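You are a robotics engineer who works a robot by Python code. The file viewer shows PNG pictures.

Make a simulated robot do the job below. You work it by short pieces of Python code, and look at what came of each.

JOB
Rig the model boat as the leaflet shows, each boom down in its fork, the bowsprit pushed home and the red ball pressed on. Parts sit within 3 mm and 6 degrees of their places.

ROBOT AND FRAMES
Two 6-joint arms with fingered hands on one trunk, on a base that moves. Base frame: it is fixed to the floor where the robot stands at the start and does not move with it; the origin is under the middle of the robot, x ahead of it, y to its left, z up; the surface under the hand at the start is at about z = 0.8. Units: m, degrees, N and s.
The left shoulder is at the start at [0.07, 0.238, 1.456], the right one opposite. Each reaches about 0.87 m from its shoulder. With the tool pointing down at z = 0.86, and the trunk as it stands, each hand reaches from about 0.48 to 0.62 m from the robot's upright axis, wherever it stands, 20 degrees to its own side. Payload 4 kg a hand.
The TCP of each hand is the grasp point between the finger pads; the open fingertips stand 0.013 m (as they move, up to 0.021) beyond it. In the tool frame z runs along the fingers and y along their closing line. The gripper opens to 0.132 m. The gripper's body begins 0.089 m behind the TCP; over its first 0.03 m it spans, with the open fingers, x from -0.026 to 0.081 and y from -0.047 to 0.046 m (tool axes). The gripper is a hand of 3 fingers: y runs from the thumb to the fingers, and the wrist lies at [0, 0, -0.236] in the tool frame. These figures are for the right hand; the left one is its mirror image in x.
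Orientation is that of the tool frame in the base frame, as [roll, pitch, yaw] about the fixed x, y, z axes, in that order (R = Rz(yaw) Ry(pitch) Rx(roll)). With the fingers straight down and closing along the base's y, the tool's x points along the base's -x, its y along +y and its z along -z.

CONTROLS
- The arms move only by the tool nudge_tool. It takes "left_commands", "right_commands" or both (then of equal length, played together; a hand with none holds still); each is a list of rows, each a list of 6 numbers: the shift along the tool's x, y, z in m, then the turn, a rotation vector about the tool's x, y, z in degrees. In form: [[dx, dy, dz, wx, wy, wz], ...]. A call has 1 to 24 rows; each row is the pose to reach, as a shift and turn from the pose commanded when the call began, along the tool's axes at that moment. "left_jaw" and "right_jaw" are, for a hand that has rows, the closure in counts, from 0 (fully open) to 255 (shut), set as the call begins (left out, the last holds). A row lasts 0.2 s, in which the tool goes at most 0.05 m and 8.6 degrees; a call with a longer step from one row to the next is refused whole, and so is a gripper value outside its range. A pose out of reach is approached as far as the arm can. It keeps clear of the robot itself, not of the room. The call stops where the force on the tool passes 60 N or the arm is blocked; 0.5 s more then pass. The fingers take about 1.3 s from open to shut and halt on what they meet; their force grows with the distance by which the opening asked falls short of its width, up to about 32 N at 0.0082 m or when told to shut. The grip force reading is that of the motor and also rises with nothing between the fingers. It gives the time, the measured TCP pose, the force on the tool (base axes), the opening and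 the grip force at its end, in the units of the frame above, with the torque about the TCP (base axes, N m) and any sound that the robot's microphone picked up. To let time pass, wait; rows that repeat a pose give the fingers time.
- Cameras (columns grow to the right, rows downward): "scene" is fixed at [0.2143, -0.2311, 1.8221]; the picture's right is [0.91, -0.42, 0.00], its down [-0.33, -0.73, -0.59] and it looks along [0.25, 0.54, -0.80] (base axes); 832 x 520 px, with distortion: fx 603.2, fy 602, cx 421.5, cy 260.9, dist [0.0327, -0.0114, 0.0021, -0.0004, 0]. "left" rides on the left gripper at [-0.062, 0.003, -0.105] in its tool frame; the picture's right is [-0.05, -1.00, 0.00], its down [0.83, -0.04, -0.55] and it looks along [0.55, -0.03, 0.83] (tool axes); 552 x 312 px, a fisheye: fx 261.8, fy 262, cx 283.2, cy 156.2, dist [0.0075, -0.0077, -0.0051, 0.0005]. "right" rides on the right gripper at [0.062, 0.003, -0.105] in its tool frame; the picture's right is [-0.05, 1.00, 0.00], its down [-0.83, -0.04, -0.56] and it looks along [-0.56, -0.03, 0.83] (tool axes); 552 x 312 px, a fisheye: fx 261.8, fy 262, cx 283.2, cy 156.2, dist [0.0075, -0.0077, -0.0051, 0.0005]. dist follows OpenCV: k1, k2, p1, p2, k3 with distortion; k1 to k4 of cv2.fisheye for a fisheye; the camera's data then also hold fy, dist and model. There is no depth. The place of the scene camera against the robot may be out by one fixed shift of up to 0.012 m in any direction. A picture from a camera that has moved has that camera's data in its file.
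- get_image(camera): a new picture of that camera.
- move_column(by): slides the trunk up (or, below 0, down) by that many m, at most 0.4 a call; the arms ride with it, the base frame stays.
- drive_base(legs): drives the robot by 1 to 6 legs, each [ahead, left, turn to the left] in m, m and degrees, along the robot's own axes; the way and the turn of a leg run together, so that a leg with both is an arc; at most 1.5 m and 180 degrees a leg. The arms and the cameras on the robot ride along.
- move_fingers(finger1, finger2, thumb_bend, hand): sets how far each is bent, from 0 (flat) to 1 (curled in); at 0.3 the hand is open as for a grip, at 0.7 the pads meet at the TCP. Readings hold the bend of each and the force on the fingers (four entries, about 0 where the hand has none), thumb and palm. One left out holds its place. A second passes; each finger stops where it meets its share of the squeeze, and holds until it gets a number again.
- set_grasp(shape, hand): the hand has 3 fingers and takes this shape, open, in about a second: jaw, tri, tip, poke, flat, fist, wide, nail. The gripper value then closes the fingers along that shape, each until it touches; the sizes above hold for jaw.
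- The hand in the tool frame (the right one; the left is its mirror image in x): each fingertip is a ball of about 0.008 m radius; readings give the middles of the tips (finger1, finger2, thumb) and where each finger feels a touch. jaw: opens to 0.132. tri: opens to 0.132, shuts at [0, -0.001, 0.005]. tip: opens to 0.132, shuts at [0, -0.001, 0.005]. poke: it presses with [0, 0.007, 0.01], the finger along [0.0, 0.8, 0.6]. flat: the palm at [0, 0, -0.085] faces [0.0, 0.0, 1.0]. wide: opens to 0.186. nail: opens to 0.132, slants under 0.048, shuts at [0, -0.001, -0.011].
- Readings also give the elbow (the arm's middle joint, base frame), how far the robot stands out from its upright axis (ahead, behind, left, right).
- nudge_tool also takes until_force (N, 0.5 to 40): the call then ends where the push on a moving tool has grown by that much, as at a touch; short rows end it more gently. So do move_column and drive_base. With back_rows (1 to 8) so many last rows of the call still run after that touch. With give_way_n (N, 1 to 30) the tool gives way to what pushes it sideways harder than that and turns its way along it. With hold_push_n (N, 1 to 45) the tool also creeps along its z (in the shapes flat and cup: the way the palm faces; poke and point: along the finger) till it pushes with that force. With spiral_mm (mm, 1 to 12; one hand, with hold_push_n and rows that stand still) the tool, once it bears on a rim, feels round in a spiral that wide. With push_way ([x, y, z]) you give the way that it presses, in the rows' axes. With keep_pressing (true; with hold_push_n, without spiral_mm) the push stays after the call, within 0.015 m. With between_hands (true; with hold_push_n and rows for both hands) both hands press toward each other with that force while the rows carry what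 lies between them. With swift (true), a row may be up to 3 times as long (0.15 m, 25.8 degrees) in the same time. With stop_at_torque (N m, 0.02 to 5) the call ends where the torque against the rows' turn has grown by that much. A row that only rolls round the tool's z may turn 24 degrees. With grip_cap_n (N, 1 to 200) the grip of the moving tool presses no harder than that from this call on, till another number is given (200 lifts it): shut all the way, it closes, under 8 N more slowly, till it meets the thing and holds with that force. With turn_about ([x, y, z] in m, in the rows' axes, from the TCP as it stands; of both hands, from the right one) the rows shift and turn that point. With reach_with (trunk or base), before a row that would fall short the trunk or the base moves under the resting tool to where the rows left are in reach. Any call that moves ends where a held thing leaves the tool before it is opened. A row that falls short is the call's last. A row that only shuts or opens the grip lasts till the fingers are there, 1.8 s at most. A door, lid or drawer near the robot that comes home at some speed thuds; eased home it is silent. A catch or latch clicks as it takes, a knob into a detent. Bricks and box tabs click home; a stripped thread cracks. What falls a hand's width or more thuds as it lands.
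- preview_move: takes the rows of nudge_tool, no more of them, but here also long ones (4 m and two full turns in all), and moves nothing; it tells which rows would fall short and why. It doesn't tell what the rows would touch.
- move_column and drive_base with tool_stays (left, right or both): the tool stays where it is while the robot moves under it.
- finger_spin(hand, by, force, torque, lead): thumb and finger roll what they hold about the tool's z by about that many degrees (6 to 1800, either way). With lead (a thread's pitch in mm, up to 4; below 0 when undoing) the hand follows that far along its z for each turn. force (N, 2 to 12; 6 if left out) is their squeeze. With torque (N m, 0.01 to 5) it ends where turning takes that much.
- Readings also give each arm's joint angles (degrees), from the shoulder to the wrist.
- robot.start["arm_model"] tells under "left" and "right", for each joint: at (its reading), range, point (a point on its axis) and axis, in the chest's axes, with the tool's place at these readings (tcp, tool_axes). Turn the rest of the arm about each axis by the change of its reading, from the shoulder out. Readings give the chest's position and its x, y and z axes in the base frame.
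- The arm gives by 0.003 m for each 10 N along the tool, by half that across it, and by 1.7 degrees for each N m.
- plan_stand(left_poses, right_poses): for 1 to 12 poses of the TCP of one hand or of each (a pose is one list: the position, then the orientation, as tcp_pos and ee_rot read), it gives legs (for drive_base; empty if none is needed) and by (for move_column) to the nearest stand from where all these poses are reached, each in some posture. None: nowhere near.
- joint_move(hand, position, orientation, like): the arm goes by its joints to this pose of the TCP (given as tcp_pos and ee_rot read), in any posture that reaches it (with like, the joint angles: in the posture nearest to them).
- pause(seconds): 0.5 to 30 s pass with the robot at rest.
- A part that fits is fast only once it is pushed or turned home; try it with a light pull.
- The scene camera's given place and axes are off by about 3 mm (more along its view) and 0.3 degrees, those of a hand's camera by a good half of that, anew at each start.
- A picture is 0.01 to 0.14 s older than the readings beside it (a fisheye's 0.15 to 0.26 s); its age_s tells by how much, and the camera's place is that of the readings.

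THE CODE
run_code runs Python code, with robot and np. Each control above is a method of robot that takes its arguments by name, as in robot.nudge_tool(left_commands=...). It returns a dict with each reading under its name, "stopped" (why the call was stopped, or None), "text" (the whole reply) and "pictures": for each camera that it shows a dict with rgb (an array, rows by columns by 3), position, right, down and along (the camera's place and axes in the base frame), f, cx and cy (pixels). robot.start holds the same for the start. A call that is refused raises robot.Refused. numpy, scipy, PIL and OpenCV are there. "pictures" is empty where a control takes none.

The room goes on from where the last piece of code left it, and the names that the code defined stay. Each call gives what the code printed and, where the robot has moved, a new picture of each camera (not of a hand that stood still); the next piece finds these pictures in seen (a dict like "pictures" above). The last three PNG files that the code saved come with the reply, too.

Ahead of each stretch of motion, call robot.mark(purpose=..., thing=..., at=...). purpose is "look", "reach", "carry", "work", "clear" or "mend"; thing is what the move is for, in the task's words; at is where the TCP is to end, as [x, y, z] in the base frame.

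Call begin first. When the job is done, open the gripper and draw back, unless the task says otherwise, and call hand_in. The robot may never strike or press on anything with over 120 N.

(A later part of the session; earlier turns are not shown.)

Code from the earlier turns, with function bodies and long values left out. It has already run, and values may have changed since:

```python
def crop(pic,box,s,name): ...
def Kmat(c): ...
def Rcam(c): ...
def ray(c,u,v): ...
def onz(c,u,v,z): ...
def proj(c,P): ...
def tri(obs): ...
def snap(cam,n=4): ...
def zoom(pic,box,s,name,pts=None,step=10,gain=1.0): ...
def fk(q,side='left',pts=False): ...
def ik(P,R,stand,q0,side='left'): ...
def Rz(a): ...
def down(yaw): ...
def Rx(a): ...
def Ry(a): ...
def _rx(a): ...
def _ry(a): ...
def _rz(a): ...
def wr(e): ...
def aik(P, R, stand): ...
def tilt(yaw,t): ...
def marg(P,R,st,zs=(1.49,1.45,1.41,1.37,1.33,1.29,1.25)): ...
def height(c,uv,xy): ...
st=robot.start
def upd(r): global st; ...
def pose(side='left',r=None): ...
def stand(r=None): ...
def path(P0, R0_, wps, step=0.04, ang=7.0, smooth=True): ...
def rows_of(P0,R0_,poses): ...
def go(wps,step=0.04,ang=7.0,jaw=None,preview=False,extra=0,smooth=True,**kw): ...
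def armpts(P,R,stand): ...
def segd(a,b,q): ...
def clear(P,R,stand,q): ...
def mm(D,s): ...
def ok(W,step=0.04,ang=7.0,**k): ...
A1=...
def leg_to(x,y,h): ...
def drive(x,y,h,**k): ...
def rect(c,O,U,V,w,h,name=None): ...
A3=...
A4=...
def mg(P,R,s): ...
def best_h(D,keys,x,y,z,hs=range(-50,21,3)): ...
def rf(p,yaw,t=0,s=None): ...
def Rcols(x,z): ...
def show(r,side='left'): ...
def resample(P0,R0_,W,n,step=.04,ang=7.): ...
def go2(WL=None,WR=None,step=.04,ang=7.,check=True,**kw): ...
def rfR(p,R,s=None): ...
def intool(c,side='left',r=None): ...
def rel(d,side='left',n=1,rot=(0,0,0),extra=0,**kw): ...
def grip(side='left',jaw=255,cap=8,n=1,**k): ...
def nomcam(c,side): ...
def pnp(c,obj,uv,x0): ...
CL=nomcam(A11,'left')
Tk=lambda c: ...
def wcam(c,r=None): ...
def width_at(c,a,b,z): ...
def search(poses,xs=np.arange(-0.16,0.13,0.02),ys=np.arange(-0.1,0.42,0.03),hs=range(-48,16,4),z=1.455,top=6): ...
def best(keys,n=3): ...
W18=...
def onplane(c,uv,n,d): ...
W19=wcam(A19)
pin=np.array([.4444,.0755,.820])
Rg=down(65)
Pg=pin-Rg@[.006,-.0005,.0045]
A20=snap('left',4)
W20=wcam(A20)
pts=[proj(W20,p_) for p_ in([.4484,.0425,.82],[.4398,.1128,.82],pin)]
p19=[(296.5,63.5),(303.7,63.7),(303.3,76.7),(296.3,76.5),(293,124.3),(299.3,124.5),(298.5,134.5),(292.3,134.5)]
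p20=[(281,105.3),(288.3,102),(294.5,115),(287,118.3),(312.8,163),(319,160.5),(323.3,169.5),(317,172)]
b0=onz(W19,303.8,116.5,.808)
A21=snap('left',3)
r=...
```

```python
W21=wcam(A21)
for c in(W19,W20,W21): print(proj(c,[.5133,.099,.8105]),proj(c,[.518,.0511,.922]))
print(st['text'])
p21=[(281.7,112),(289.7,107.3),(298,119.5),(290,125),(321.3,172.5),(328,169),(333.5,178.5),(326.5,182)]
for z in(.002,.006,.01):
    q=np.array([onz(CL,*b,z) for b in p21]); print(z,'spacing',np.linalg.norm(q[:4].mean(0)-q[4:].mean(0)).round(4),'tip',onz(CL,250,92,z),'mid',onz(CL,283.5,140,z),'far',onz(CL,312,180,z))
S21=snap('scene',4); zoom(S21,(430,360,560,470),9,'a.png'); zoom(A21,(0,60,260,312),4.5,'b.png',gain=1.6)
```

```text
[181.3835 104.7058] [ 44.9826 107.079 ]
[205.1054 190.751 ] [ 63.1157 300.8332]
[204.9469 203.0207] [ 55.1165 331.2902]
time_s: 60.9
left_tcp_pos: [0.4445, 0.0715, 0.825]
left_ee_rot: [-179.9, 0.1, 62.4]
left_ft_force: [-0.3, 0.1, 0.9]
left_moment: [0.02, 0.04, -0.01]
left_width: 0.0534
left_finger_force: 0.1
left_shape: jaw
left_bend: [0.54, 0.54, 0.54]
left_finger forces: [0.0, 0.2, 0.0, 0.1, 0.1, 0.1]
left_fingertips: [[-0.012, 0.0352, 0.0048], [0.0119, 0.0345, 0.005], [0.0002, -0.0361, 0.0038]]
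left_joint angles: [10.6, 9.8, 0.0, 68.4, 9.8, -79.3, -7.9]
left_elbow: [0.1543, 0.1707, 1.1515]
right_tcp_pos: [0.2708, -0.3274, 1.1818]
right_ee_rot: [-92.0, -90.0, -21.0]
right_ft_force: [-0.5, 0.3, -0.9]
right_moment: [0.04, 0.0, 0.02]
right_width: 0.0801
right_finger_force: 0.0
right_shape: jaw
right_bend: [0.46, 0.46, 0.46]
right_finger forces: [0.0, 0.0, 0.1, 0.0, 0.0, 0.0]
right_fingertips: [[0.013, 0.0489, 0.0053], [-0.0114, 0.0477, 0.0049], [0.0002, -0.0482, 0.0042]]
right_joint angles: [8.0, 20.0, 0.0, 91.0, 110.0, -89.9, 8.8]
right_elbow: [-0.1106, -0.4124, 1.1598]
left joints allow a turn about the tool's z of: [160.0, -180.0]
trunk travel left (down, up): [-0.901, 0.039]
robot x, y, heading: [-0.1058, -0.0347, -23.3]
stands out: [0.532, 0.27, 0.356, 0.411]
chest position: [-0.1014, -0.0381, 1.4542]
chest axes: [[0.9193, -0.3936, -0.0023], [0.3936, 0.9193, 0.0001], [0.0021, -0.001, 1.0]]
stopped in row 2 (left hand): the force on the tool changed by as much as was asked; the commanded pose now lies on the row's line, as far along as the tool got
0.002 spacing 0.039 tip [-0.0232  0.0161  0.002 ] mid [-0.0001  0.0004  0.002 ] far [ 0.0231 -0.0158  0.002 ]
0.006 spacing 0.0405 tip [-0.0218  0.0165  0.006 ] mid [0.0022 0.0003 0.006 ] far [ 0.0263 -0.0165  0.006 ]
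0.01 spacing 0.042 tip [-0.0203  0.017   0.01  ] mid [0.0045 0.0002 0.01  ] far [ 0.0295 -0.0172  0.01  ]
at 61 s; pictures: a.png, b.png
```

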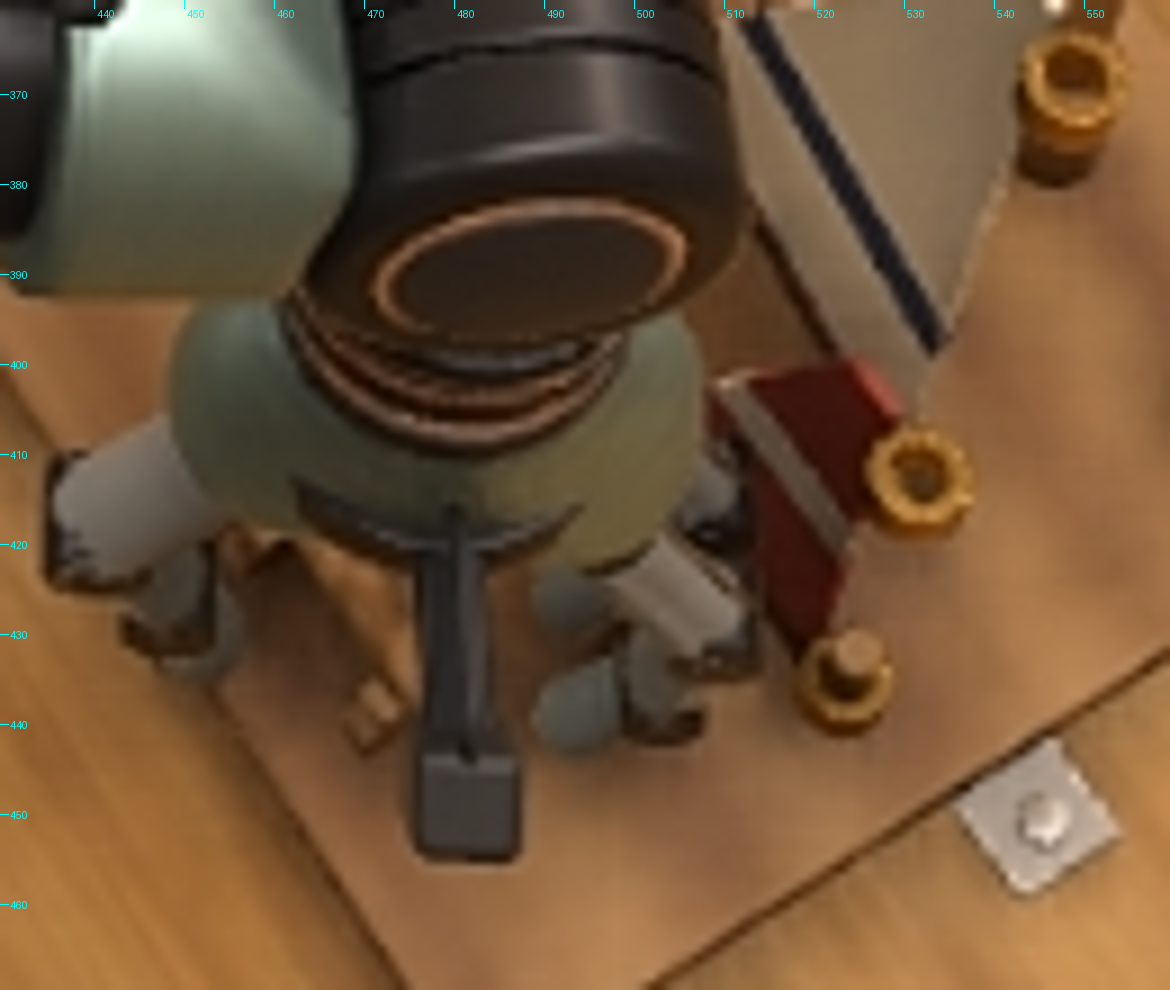

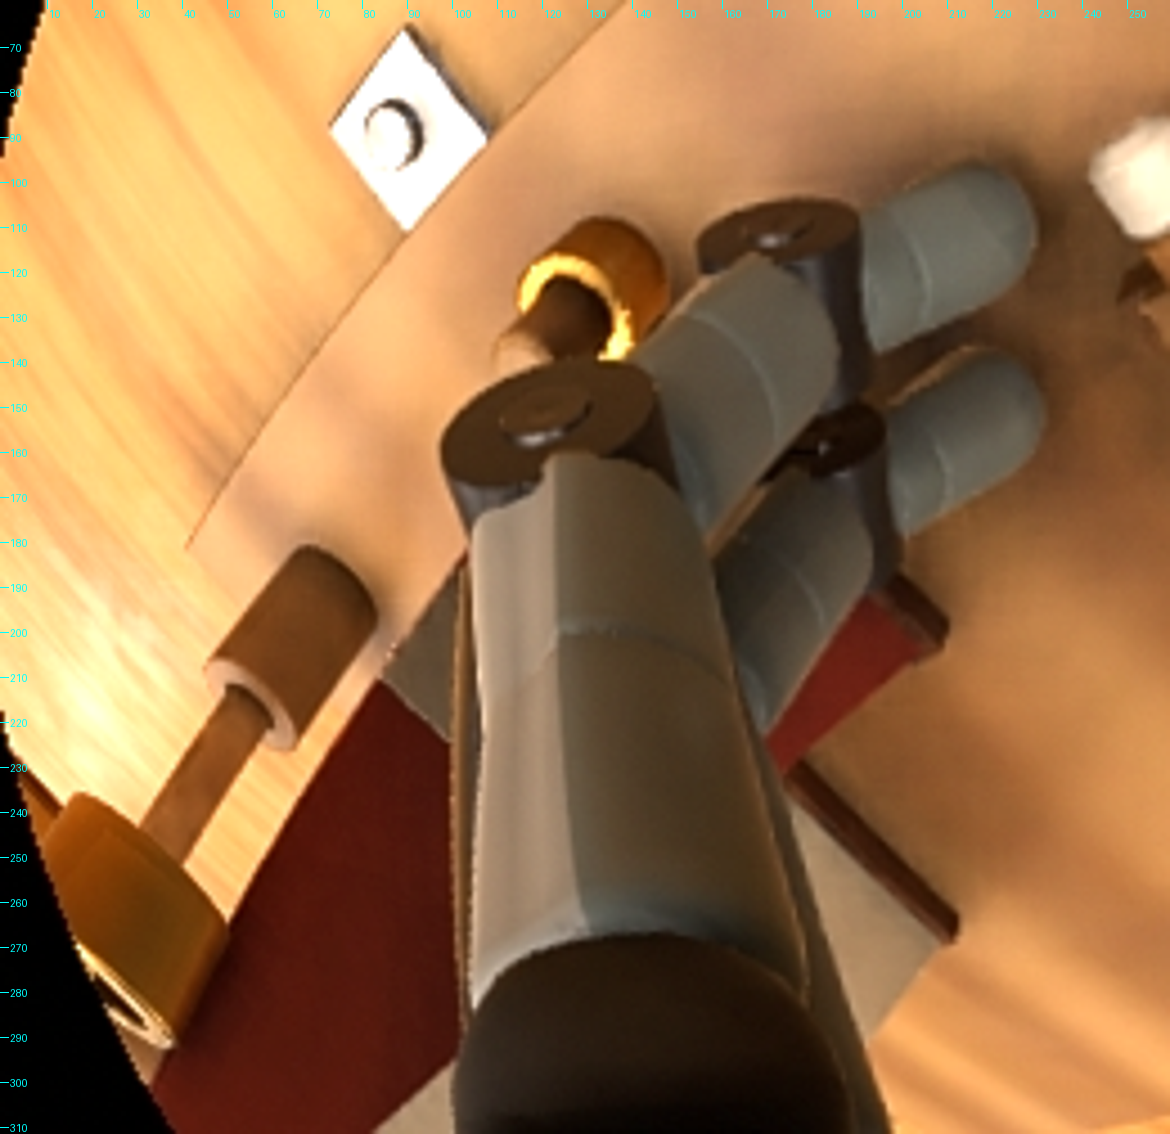

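```python
rel((0,-.0015,-.0007),'left',1,grip_cap_n=7)
r=upd(robot.move_fingers(finger2=0.72,thumb_bend=0.72,hand='left')); show(r); print(r['left_fingertips'],r['left_bend'])
A22=snap('left',3); zoom(A22,(190,40,390,220),5,'b.png')
```

```text
left stopped None t 61.3 pos [0.4435, 0.0712, 0.8258] rot [-179.9, 0.1, 62.4] F [-0.9, -0.1, 0.1]  M [-0.03, 0.0, -0.02] w 0.0532 gf 0.1
   q [10.1, 9.7, 0.0, 69.3, 9.8, -79.6, -7.8] stand (-0.1058, -0.0347, -23.3, 1.4542) ff [0.0, 0.0, 0.0, 0.0, 0.0, 0.0] {}
left stopped None t 62.6 pos [0.4437, 0.0715, 0.8258] rot [-179.9, 0.1, 62.5] F [-0.1, 0.6, -0.1] [-0.03, 0.17, 0.22] M [0.0, 0.01, 0.0] w 0.042 gf 0.0
   q [10.1, 9.8, 0.0, 69.2, 9.8, -79.6, -7.8] stand (-0.1058, -0.0347, -23.3, 1.4542) ff [0.1, 0.0, 0.0, 0.1, 0.0, 0.0] {}
[[-0.012, 0.0352, 0.0048], [0.0116, 0.0242, 0.0063], [-0.0001, -0.0206, 0.0056]] [0.54, 0.6, 0.65]
at 63 s; pictures: scene, left, b.png
```

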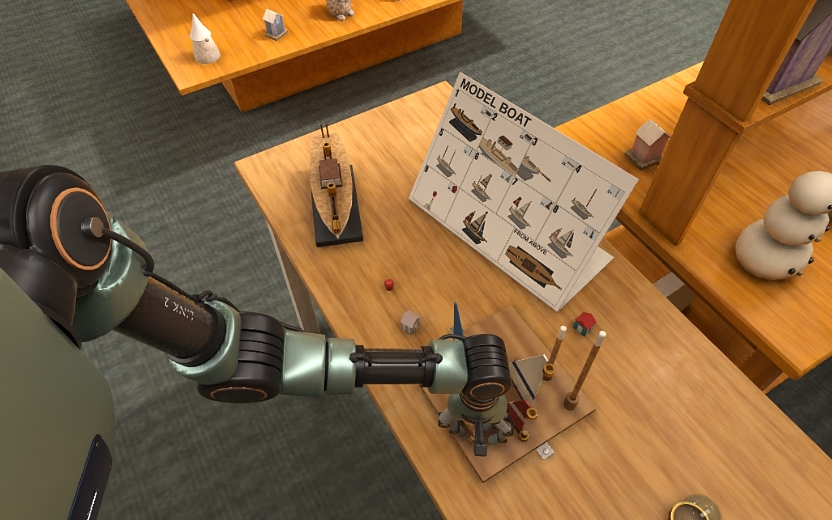

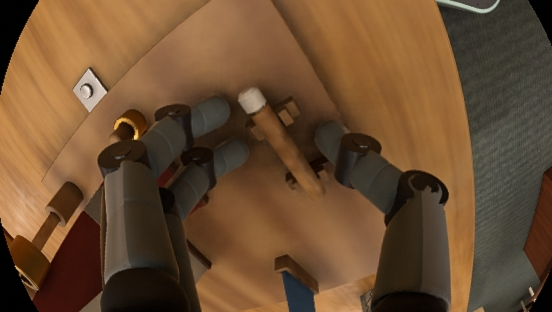

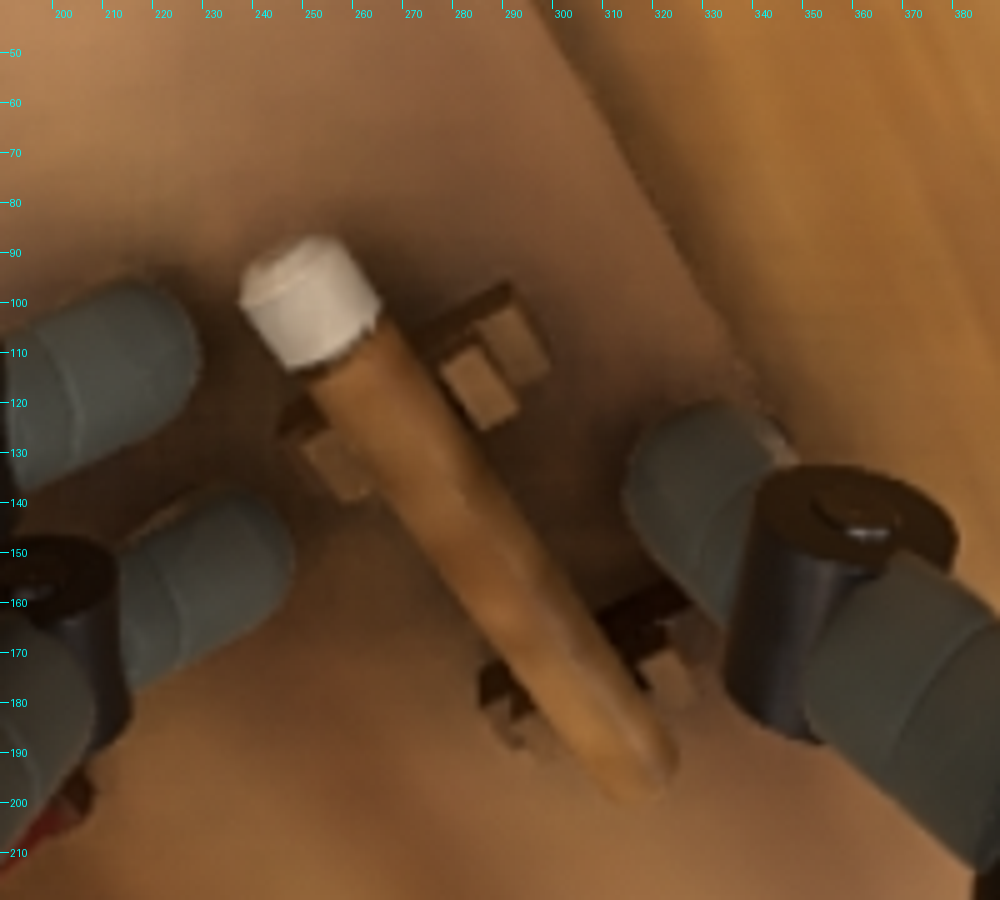

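```python
print(st['text'])
r=robot.get_image(camera='left'); print({k:v for k,v in r.items() if k not in('pictures',)})
```

```text
time_s: 62.6
left_tcp_pos: [0.4437, 0.0715, 0.8258]
left_ee_rot: [-179.9, 0.1, 62.5]
left_ft_force: [-0.1, 0.6, -0.1]
left_mean force: [-0.03, 0.17, 0.22]
left_moment: [0.0, 0.01, 0.0]
left_width: 0.042
left_finger_force: 0.0
left_shape: fingers
left_bend: [0.54, 0.6, 0.65]
left_finger forces: [0.1, 0.0, 0.0, 0.1, 0.0, 0.0]
left_fingertips: [[-0.012, 0.0352, 0.0048], [0.0116, 0.0242, 0.0063], [-0.0001, -0.0206, 0.0056]]
left_joint angles: [10.1, 9.8, 0.0, 69.2, 9.8, -79.6, -7.8]
left_elbow: [0.1509, 0.1709, 1.1488]
right_tcp_pos: [0.2705, -0.3273, 1.1819]
right_ee_rot: [-92.2, -89.9, -20.8]
right_ft_force: [-0.9, -0.7, -0.8]
right_mean force: [0.0, -0.08, 0.09]
right_moment: [-0.02, 0.0, -0.02]
right_width: 0.0801
right_finger_force: 0.1
right_shape: jaw
right_bend: [0.46, 0.46, 0.46]
right_finger forces: [0.0, 0.0, 0.1, 0.1, 0.1, 0.1]
right_fingertips: [[0.013, 0.0489, 0.0053], [-0.0114, 0.0477, 0.0049], [0.0002, -0.0482, 0.0042]]
right_joint angles: [8.0, 20.0, 0.0, 91.0, 110.0, -89.9, 8.8]
right_elbow: [-0.1117, -0.4133, 1.1629]
trunk travel left (down, up): [-0.901, 0.039]
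robot x, y, heading: [-0.1058, -0.0347, -23.3]
stands out: [0.532, 0.27, 0.355, 0.411]
chest position: [-0.1016, -0.0381, 1.4542]
chest axes: [[0.9193, -0.3936, -0.0021], [0.3936, 0.9193, 0.0001], [0.0019, -0.0009, 1.0]]
{'stopped': None, 'text': 'taken', 'taken': ''}
at 63 s; pictures: none, as the robot has not moved
```

```python
A22b=snap('left',2); print('change',np.abs(A22b['rgb'].astype(float)-A22['rgb'])[110:190,200:350].mean())
r=upd(robot.pause(seconds=0.5)); show(r); print(r['left_fingertips'],r['left_bend'])
A23=snap('left',3); zoom(A23,(190,40,390,220),5,'b.png')
```

```text
change 1.774361111111111
left stopped None t 63.1 pos [0.4436, 0.0715, 0.8258] rot [-179.9, 0.1, 62.5] F [0.6, -0.1, 0.6] [0.0, 0.19, -0.03] M [-0.03, -0.01, 0.02] w 0.0335 gf 0.5
   q [10.1, 9.8, 0.0, 69.2, 9.8, -79.6, -7.8] stand (-0.1058, -0.0347, -23.3, 1.4542) ff [0.0, 0.5, 0.0, 0.0, 1.2, 0.0] {'left_touch': [None, [0.0047, 0.0168, 0.0082], [0.0046, -0.0059, 0.0035]]}
[[-0.012, 0.0352, 0.0048], [0.0125, 0.0182, 0.0061], [0.0002, -0.0125, 0.0044]] [0.54, 0.64, 0.68]
at 63 s; pictures: scene, left, b.png
```

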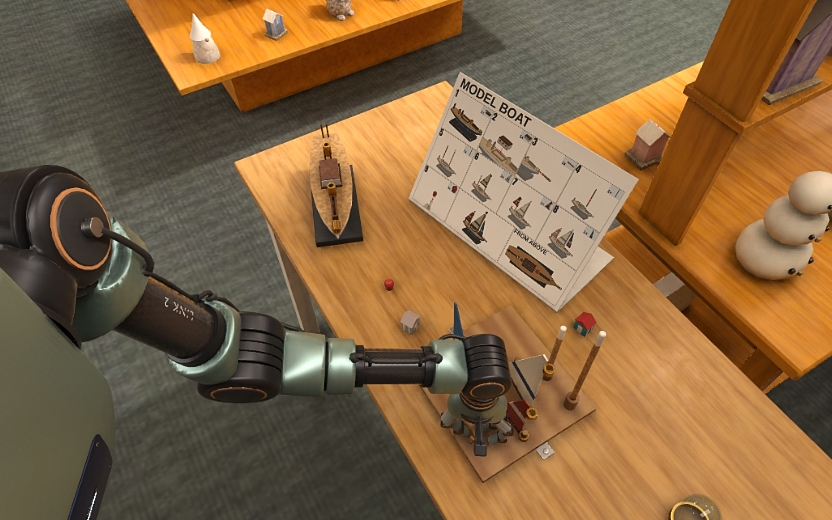

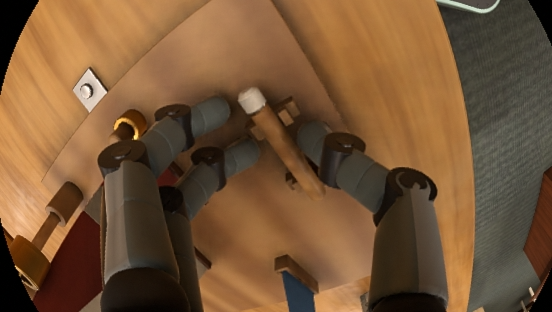

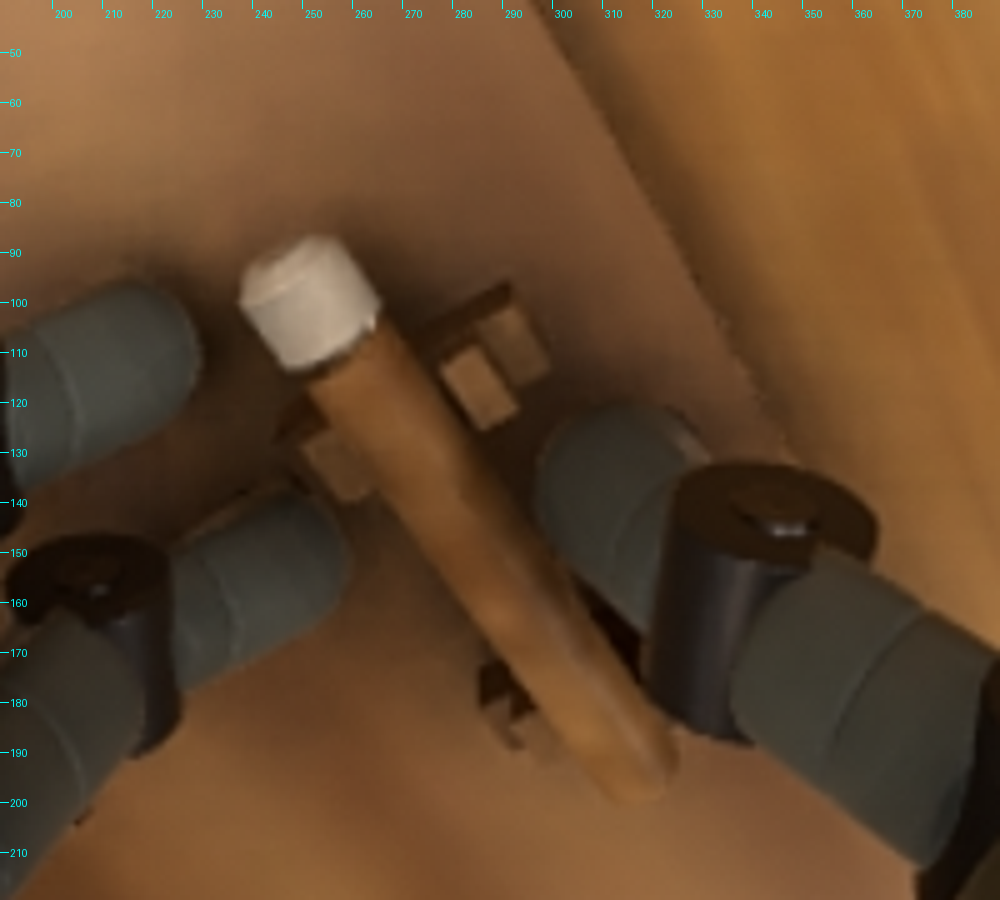

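```python
r=upd(robot.pause(seconds=1.0)); show(r); print(r['left_fingertips'],r['left_bend'])
A23=snap('left',3); zoom(A23,(190,40,390,220),5,'b.png')
```

```text
left stopped None t 64.1 pos [0.4388, 0.0722, 0.825] rot [-179.6, 0.1, 62.6] F [-5.7, 0.5, 0.1] [-4.01, 1.27, 0.17] M [0.02, 0.04, 0.02] w 0.0284 gf 4.5
   q [10.0, 9.7, 0.0, 69.2, 9.8, -79.8, -7.7] stand (-0.1059, -0.0347, -23.3, 1.4542) ff [0.0, 1.8, 0.0, 0.0, 6.7, 0.0] {'left_touch': [None, [0.0071, 0.0126, 0.005], [0.0043, -0.0009, 0.0029]]}
[[-0.012, 0.0352, 0.0048], [0.0116, 0.0128, 0.0057], [0.0001, -0.0074, 0.0034]] [0.54, 0.67, 0.71]
at 64 s; pictures: scene, right, left, b.png
```

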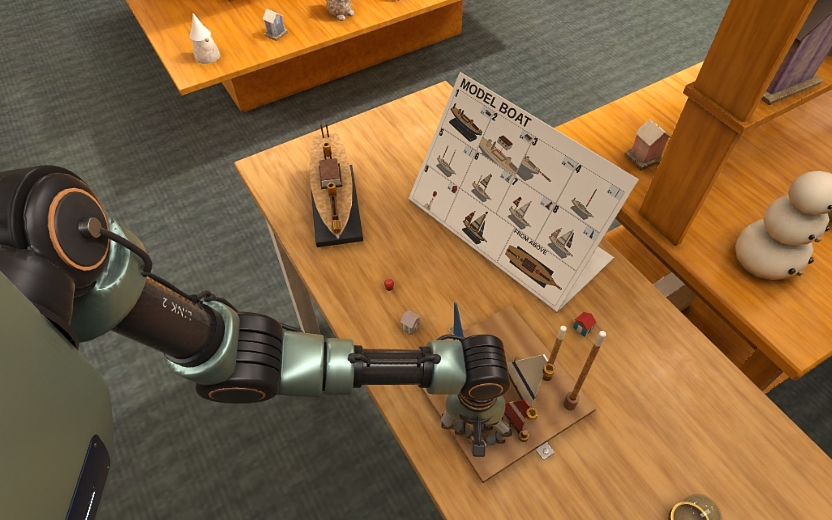

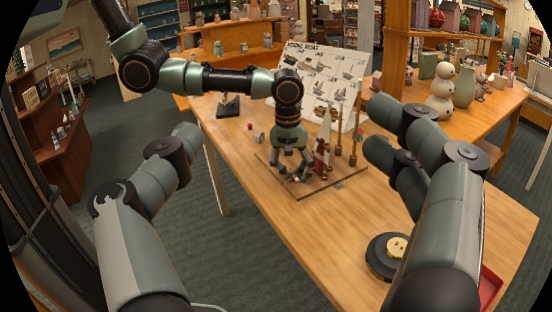

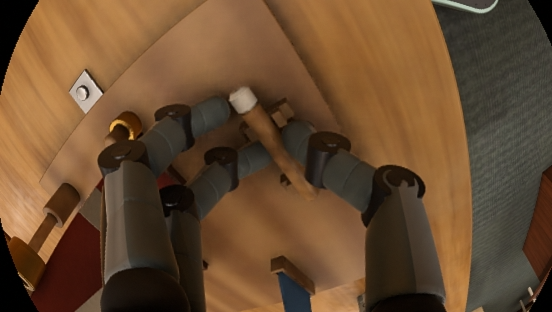

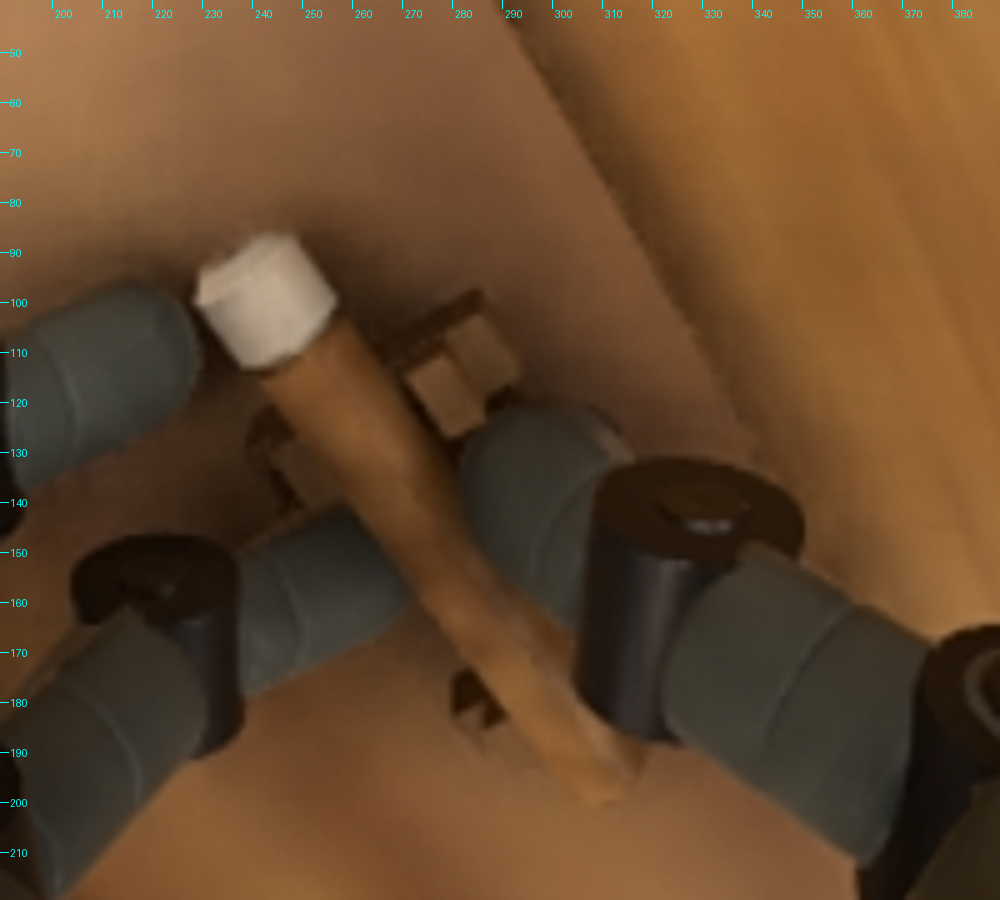

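```python
robot.mark(purpose='carry',thing='bowsprit',at=[.35,.47,.89])
r=upd(robot.nudge_tool(left_commands=[[-.001,-.002,0,0,0,0],[-.0018,-.0036,0,0,0,0],[-.0018,-.0036,-.0005,0,0,0],[-.0018,-.0036,-.001,0,0,0]])); show(r); print(r['left_fingertips'],r['left_bend'])
A24=snap('left',3); zoom(A24,(190,40,390,220),5,'b.png')
```

```text
left stopped None t 65.2 pos [0.4378, 0.0729, 0.8264] rot [-179.9, 0.0, 62.6] F [-2.7, 1.9, 0.8]  M [-0.01, 0.01, -0.02] w 0.0256 gf 4.5
   q [9.2, 9.7, 0.0, 70.5, 9.7, -80.0, -7.5] stand (-0.1057, -0.0347, -23.3, 1.455) ff [0.0, 3.5, 0.1, 0.0, 4.6, 0.1] {'left_touch': [None, [0.008, 0.0134, 0.0037], [0.0039, 0.0019, 0.0013]]}
[[-0.012, 0.0352, 0.0048], [0.0122, 0.0135, 0.0049], [-0.0005, -0.0046, 0.0018]] [0.54, 0.66, 0.73]
at 65 s; pictures: scene, b.png
```

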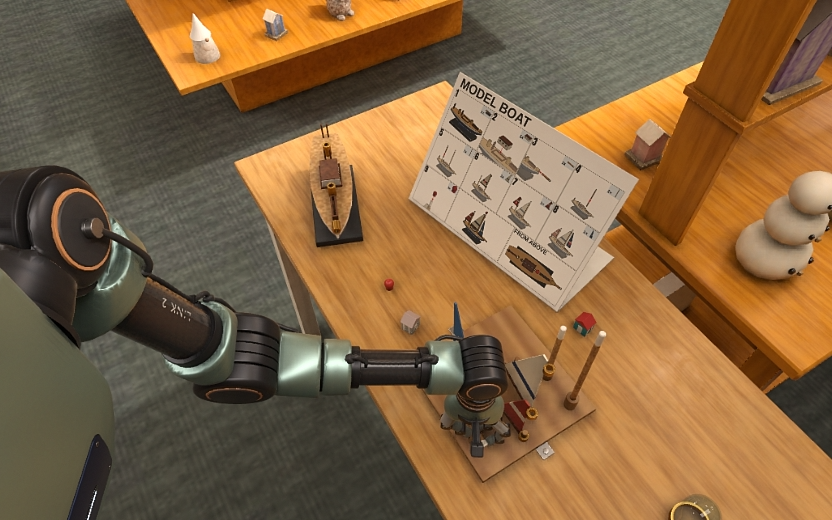

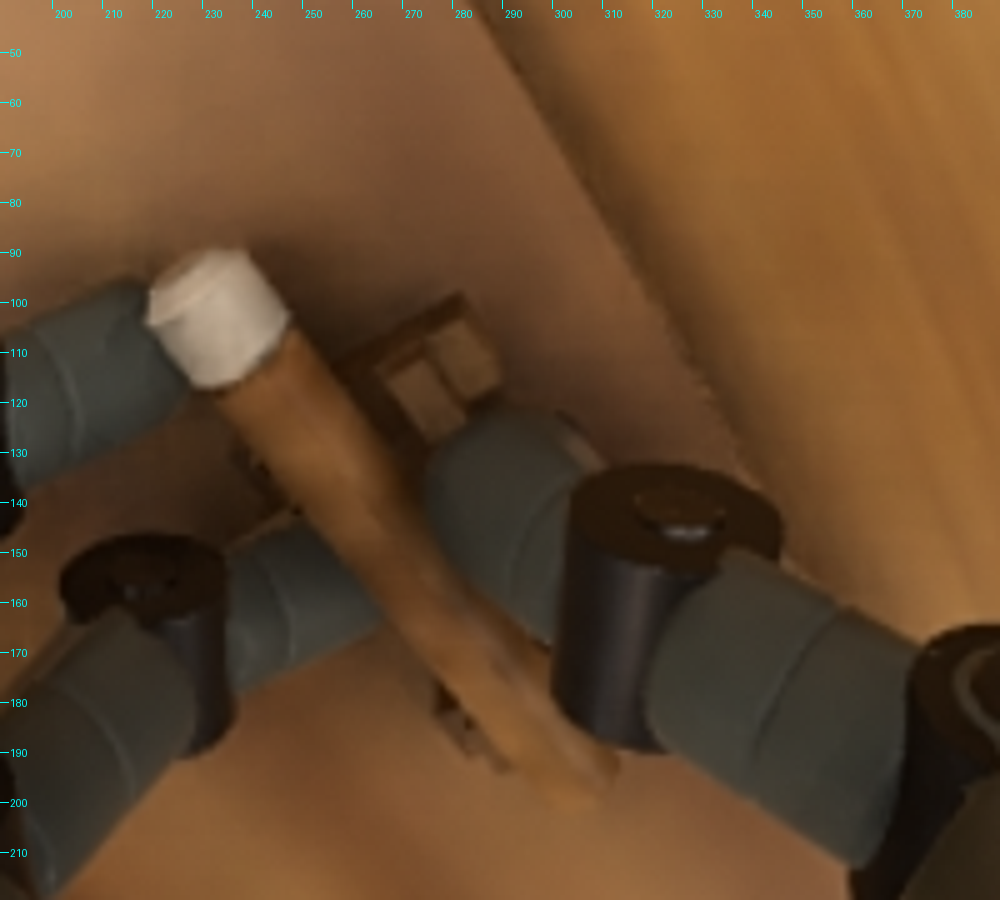

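```python
r=upd(robot.nudge_tool(left_commands=[[0.0005,-.0012,-.002,0,0,0],[0.0008,-.0018,-.005,0,0,0],[0.0008,-.0018,-.009,0,0,0],[0.0008,-.0018,-.014,0,0,0]])); show(r); print(r['left_fingertips'],r['left_bend'])
A25=snap('left',3); zoom(A25,(190,40,390,220),5,'b.png')
```

```text
left stopped None t 66.4 pos [0.438, 0.0734, 0.8405] rot [-179.9, 0.0, 62.6] F [-0.3, 0.2, 0.5]  M [-0.01, 0.0, 0.0] w 0.0247 gf 2.5
   q [8.2, 10.4, 0.0, 74.3, 10.4, -82.7, -7.1] stand (-0.1058, -0.0347, -23.3, 1.455) ff [0.0, 2.7, 0.1, 0.0, 2.8, 0.0] {'left_touch': [None, [0.0096, 0.011, 0.0026], [0.0042, 0.0035, 0.0003]]}
[[-0.012, 0.0352, 0.0048], [0.0122, 0.0139, 0.0062], [0.0, -0.0025, 0.0007]] [0.54, 0.65, 0.74]
at 66 s; pictures: scene, right, left, b.png
```

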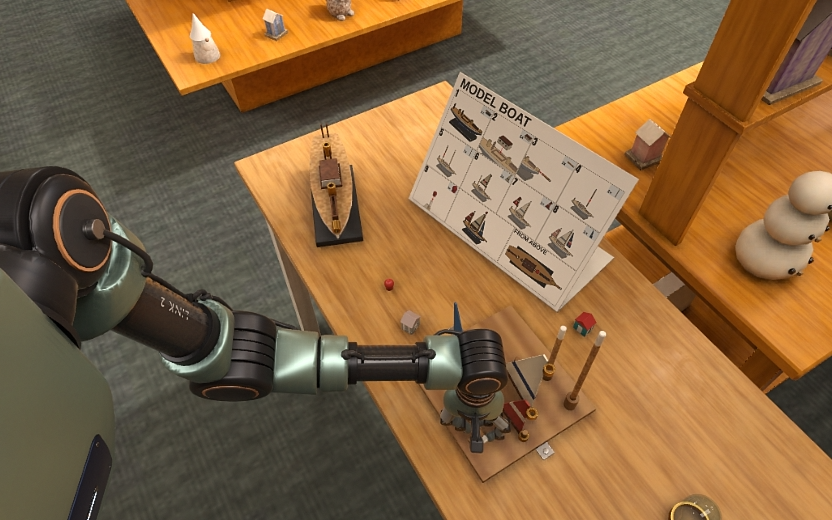

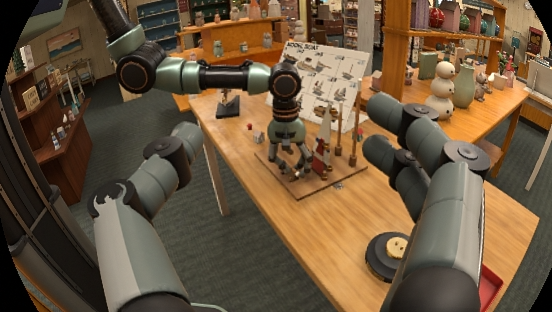

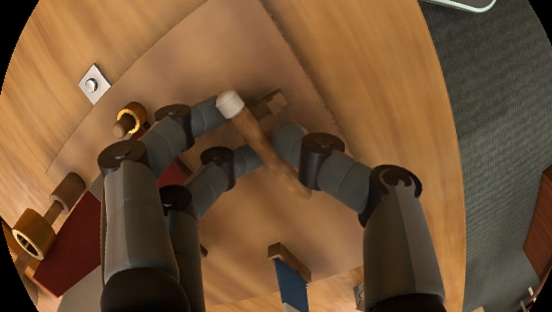

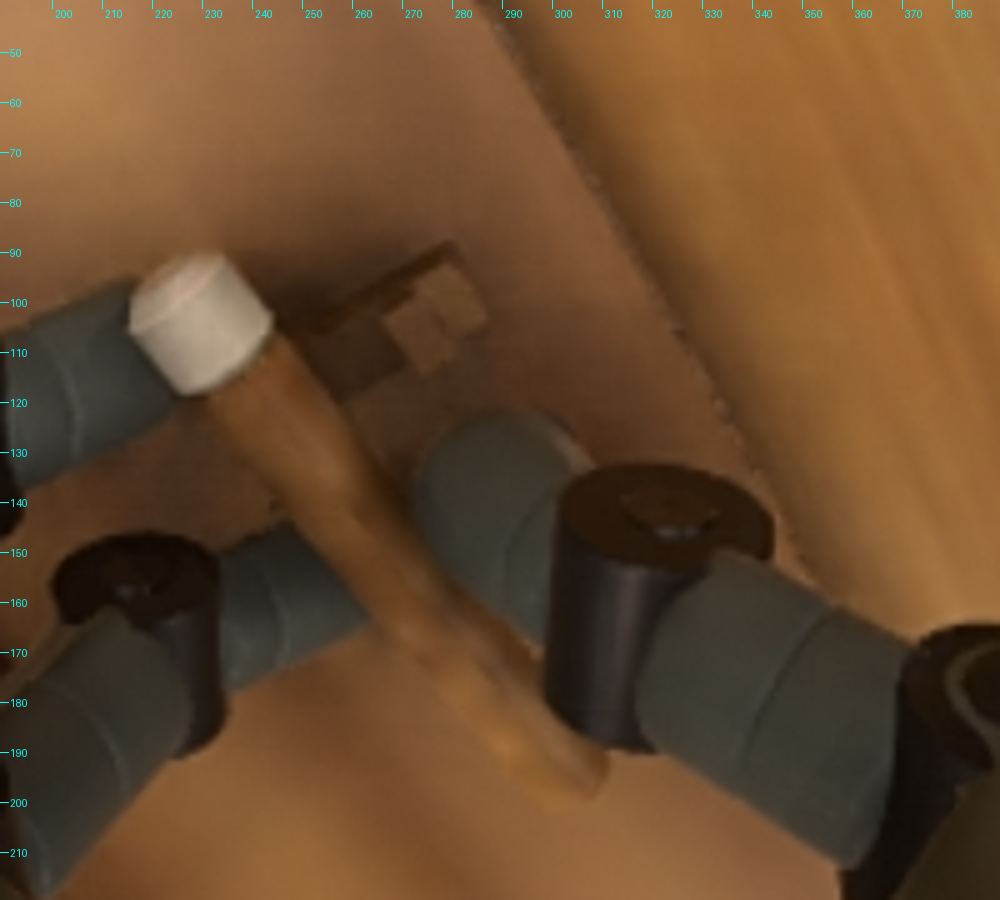

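```python
print('rod',[onz(CL,*uv,0.0) for uv in((224.5,97),(243.5,123),(272,162),(303,194))], width_at(CL,(215.5,105),(231.5,90.5),0))
print('white w',width_at(CL,(225.5,118),(244.3,105),0),width_at(CL,(250.5,112.5),(269.8,100),0.0035))
pr=np.array([onz(CL,*uv,.0200) for uv in((266,103.5),(273.5,99),(281,110),(274,115))]); print(pr,pr.mean(0))
q=np.array([onz(CL,*b,.0047) for b in p21]); print('A21 prongs',q[:4].mean(0),q[4:].mean(0),'rod',onz(CL,250,92,.0035),onz(CL,283.5,140,.0035),onz(CL,312,180,.0035))
zoom(A25,(200,70,340,215),8,'b.png',gain=1.7,step=5)
```

```text
rod [array([-0.0214,  0.0269,  0.    ]), array([-0.0092,  0.0188,  0.    ]), array([0.0113, 0.0054, 0.    ]), array([ 0.0313, -0.0117,  0.    ])] 0.010079260317037892
white w 0.010800445205749814 0.010676886691828074
[[-0.0107  0.0099  0.02  ]
 [-0.0134  0.0062  0.02  ]
 [-0.0075  0.0021  0.02  ]
 [-0.0045  0.0056  0.02  ]] [-0.009  0.006  0.02 ]
A21 prongs [-0.0114 -0.0019  0.0047] [ 0.0219 -0.0241  0.0047] rod [-0.0227  0.0162  0.0035] [0.0007 0.0004 0.0035] [ 0.0243 -0.016   0.0035]
at 66 s; pictures: b.png
```

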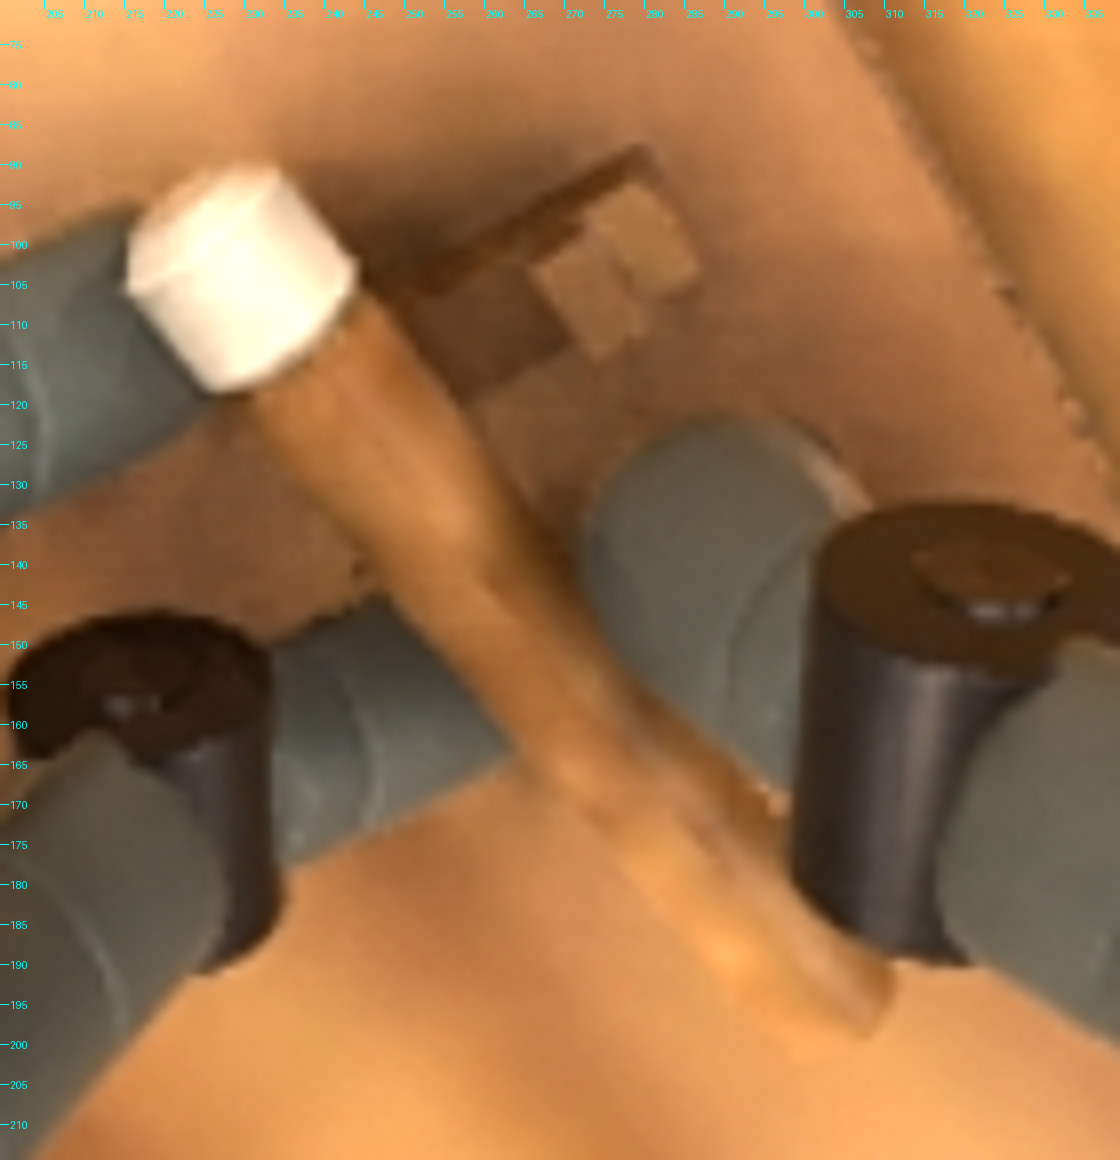

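```python
robot.mark(purpose='mend',thing='bowsprit',at=[.4355,.077,.826])
r=upd(robot.nudge_tool(left_commands=[[.0026,-.0042,.004,0,0,0],[.0026,-.0042,.009,0,0,0],[.0026,-.0042,.014,0,0,0]],until_force=2.5)); show(r); print(r['left_fingertips'],r['left_bend'])
A26=snap('left',3); zoom(A26,(200,70,340,215),6,'a.png',gain=1.6,step=5)
```

```text
left stopped None t 67.6 pos [0.4355, 0.0778, 0.8257] rot [-179.9, 0.1, 62.5] F [-0.2, 0.4, 0.2]  M [-0.01, 0.03, -0.07] w 0.0247 gf 2.2
   q [8.4, 10.3, 0.0, 71.3, 10.4, -79.9, -7.6] stand (-0.1058, -0.0347, -23.3, 1.455) ff [0.0, 2.7, 0.0, 0.0, 2.9, 0.0] {'left_touch': [None, [0.0097, 0.011, 0.0032], [0.0043, 0.0026, 0.0012]]}
[[-0.012, 0.0352, 0.0048], [0.0122, 0.0139, 0.0062], [0.0, -0.0025, 0.0007]] [0.54, 0.65, 0.74]
at 68 s; pictures: scene, right, left, a.png
```

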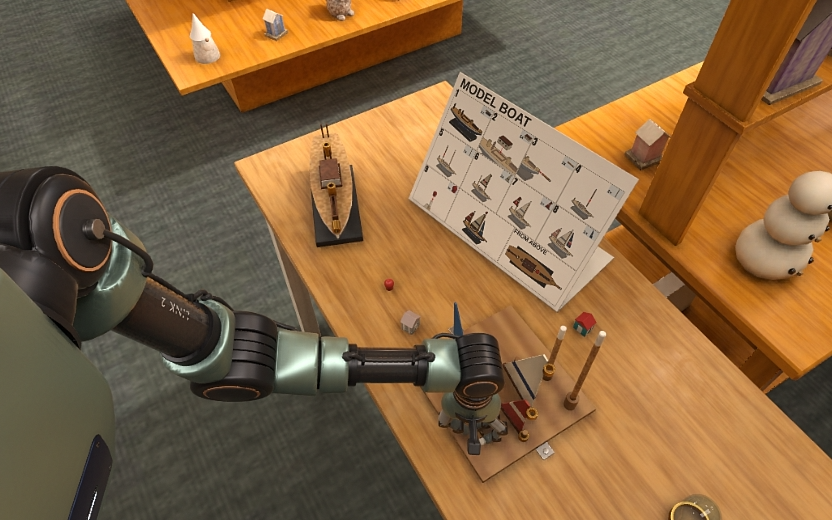

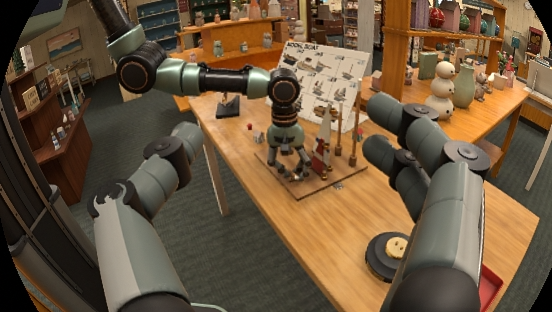

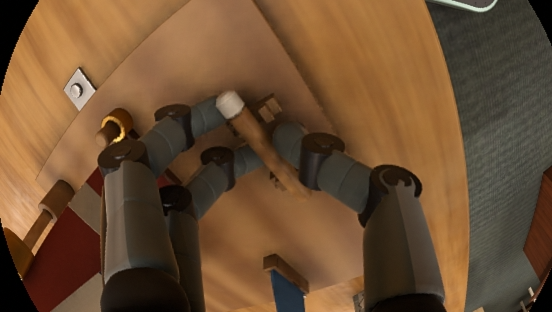

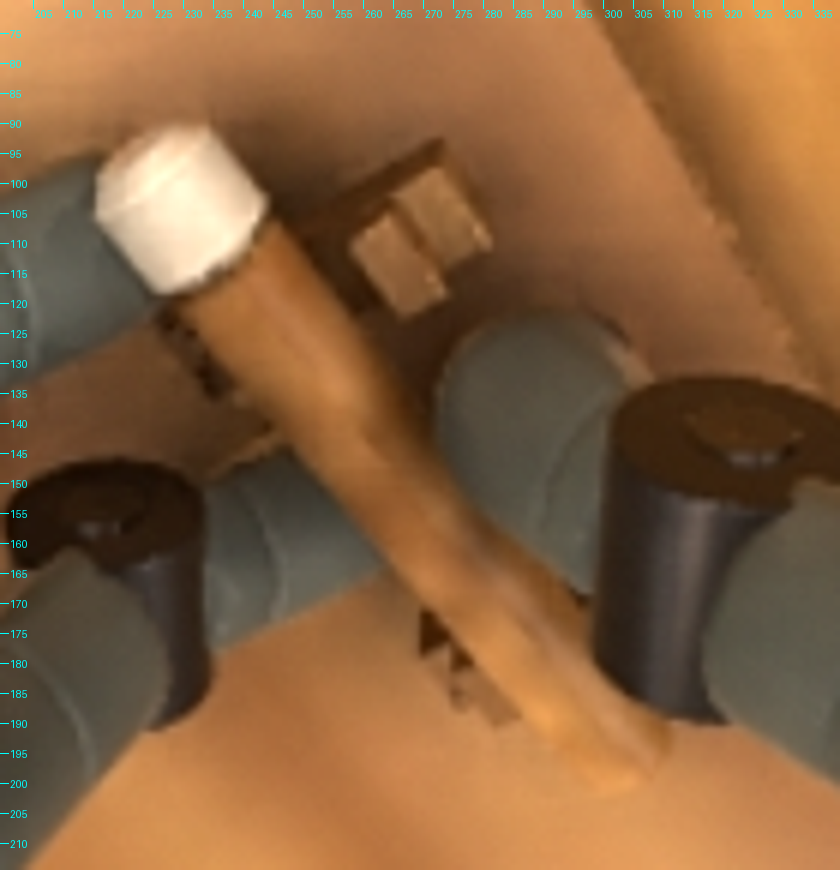

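```python
r=upd(robot.move_fingers(finger1=0.52,finger2=0.61,thumb_bend=0.66,hand='left')); show(r); print(r['left_fingertips'],r['left_bend'])
A27=snap('left',3); zoom(A27,(200,70,340,215),7,'a.png',gain=1.6,step=5)
```

```text
left stopped None t 68.6 pos [0.4353, 0.0777, 0.8257] rot [-179.9, 0.1, 62.5] F [0.4, -0.3, -0.3] [0.11, -0.16, 0.18] M [0.01, 0.02, 0.0] w 0.0388 gf 0.1
   q [8.3, 10.3, 0.0, 71.3, 10.4, -79.9, -7.6] stand (-0.1058, -0.0347, -23.3, 1.455) ff [0.0, 0.0, 0.0, 0.0, 0.1, 0.0] {}
[[-0.0119, 0.0382, 0.0046], [0.0124, 0.0216, 0.0043], [0.0001, -0.0145, 0.004]] [0.52, 0.61, 0.66]
at 69 s; pictures: scene, right, left, a.png
```

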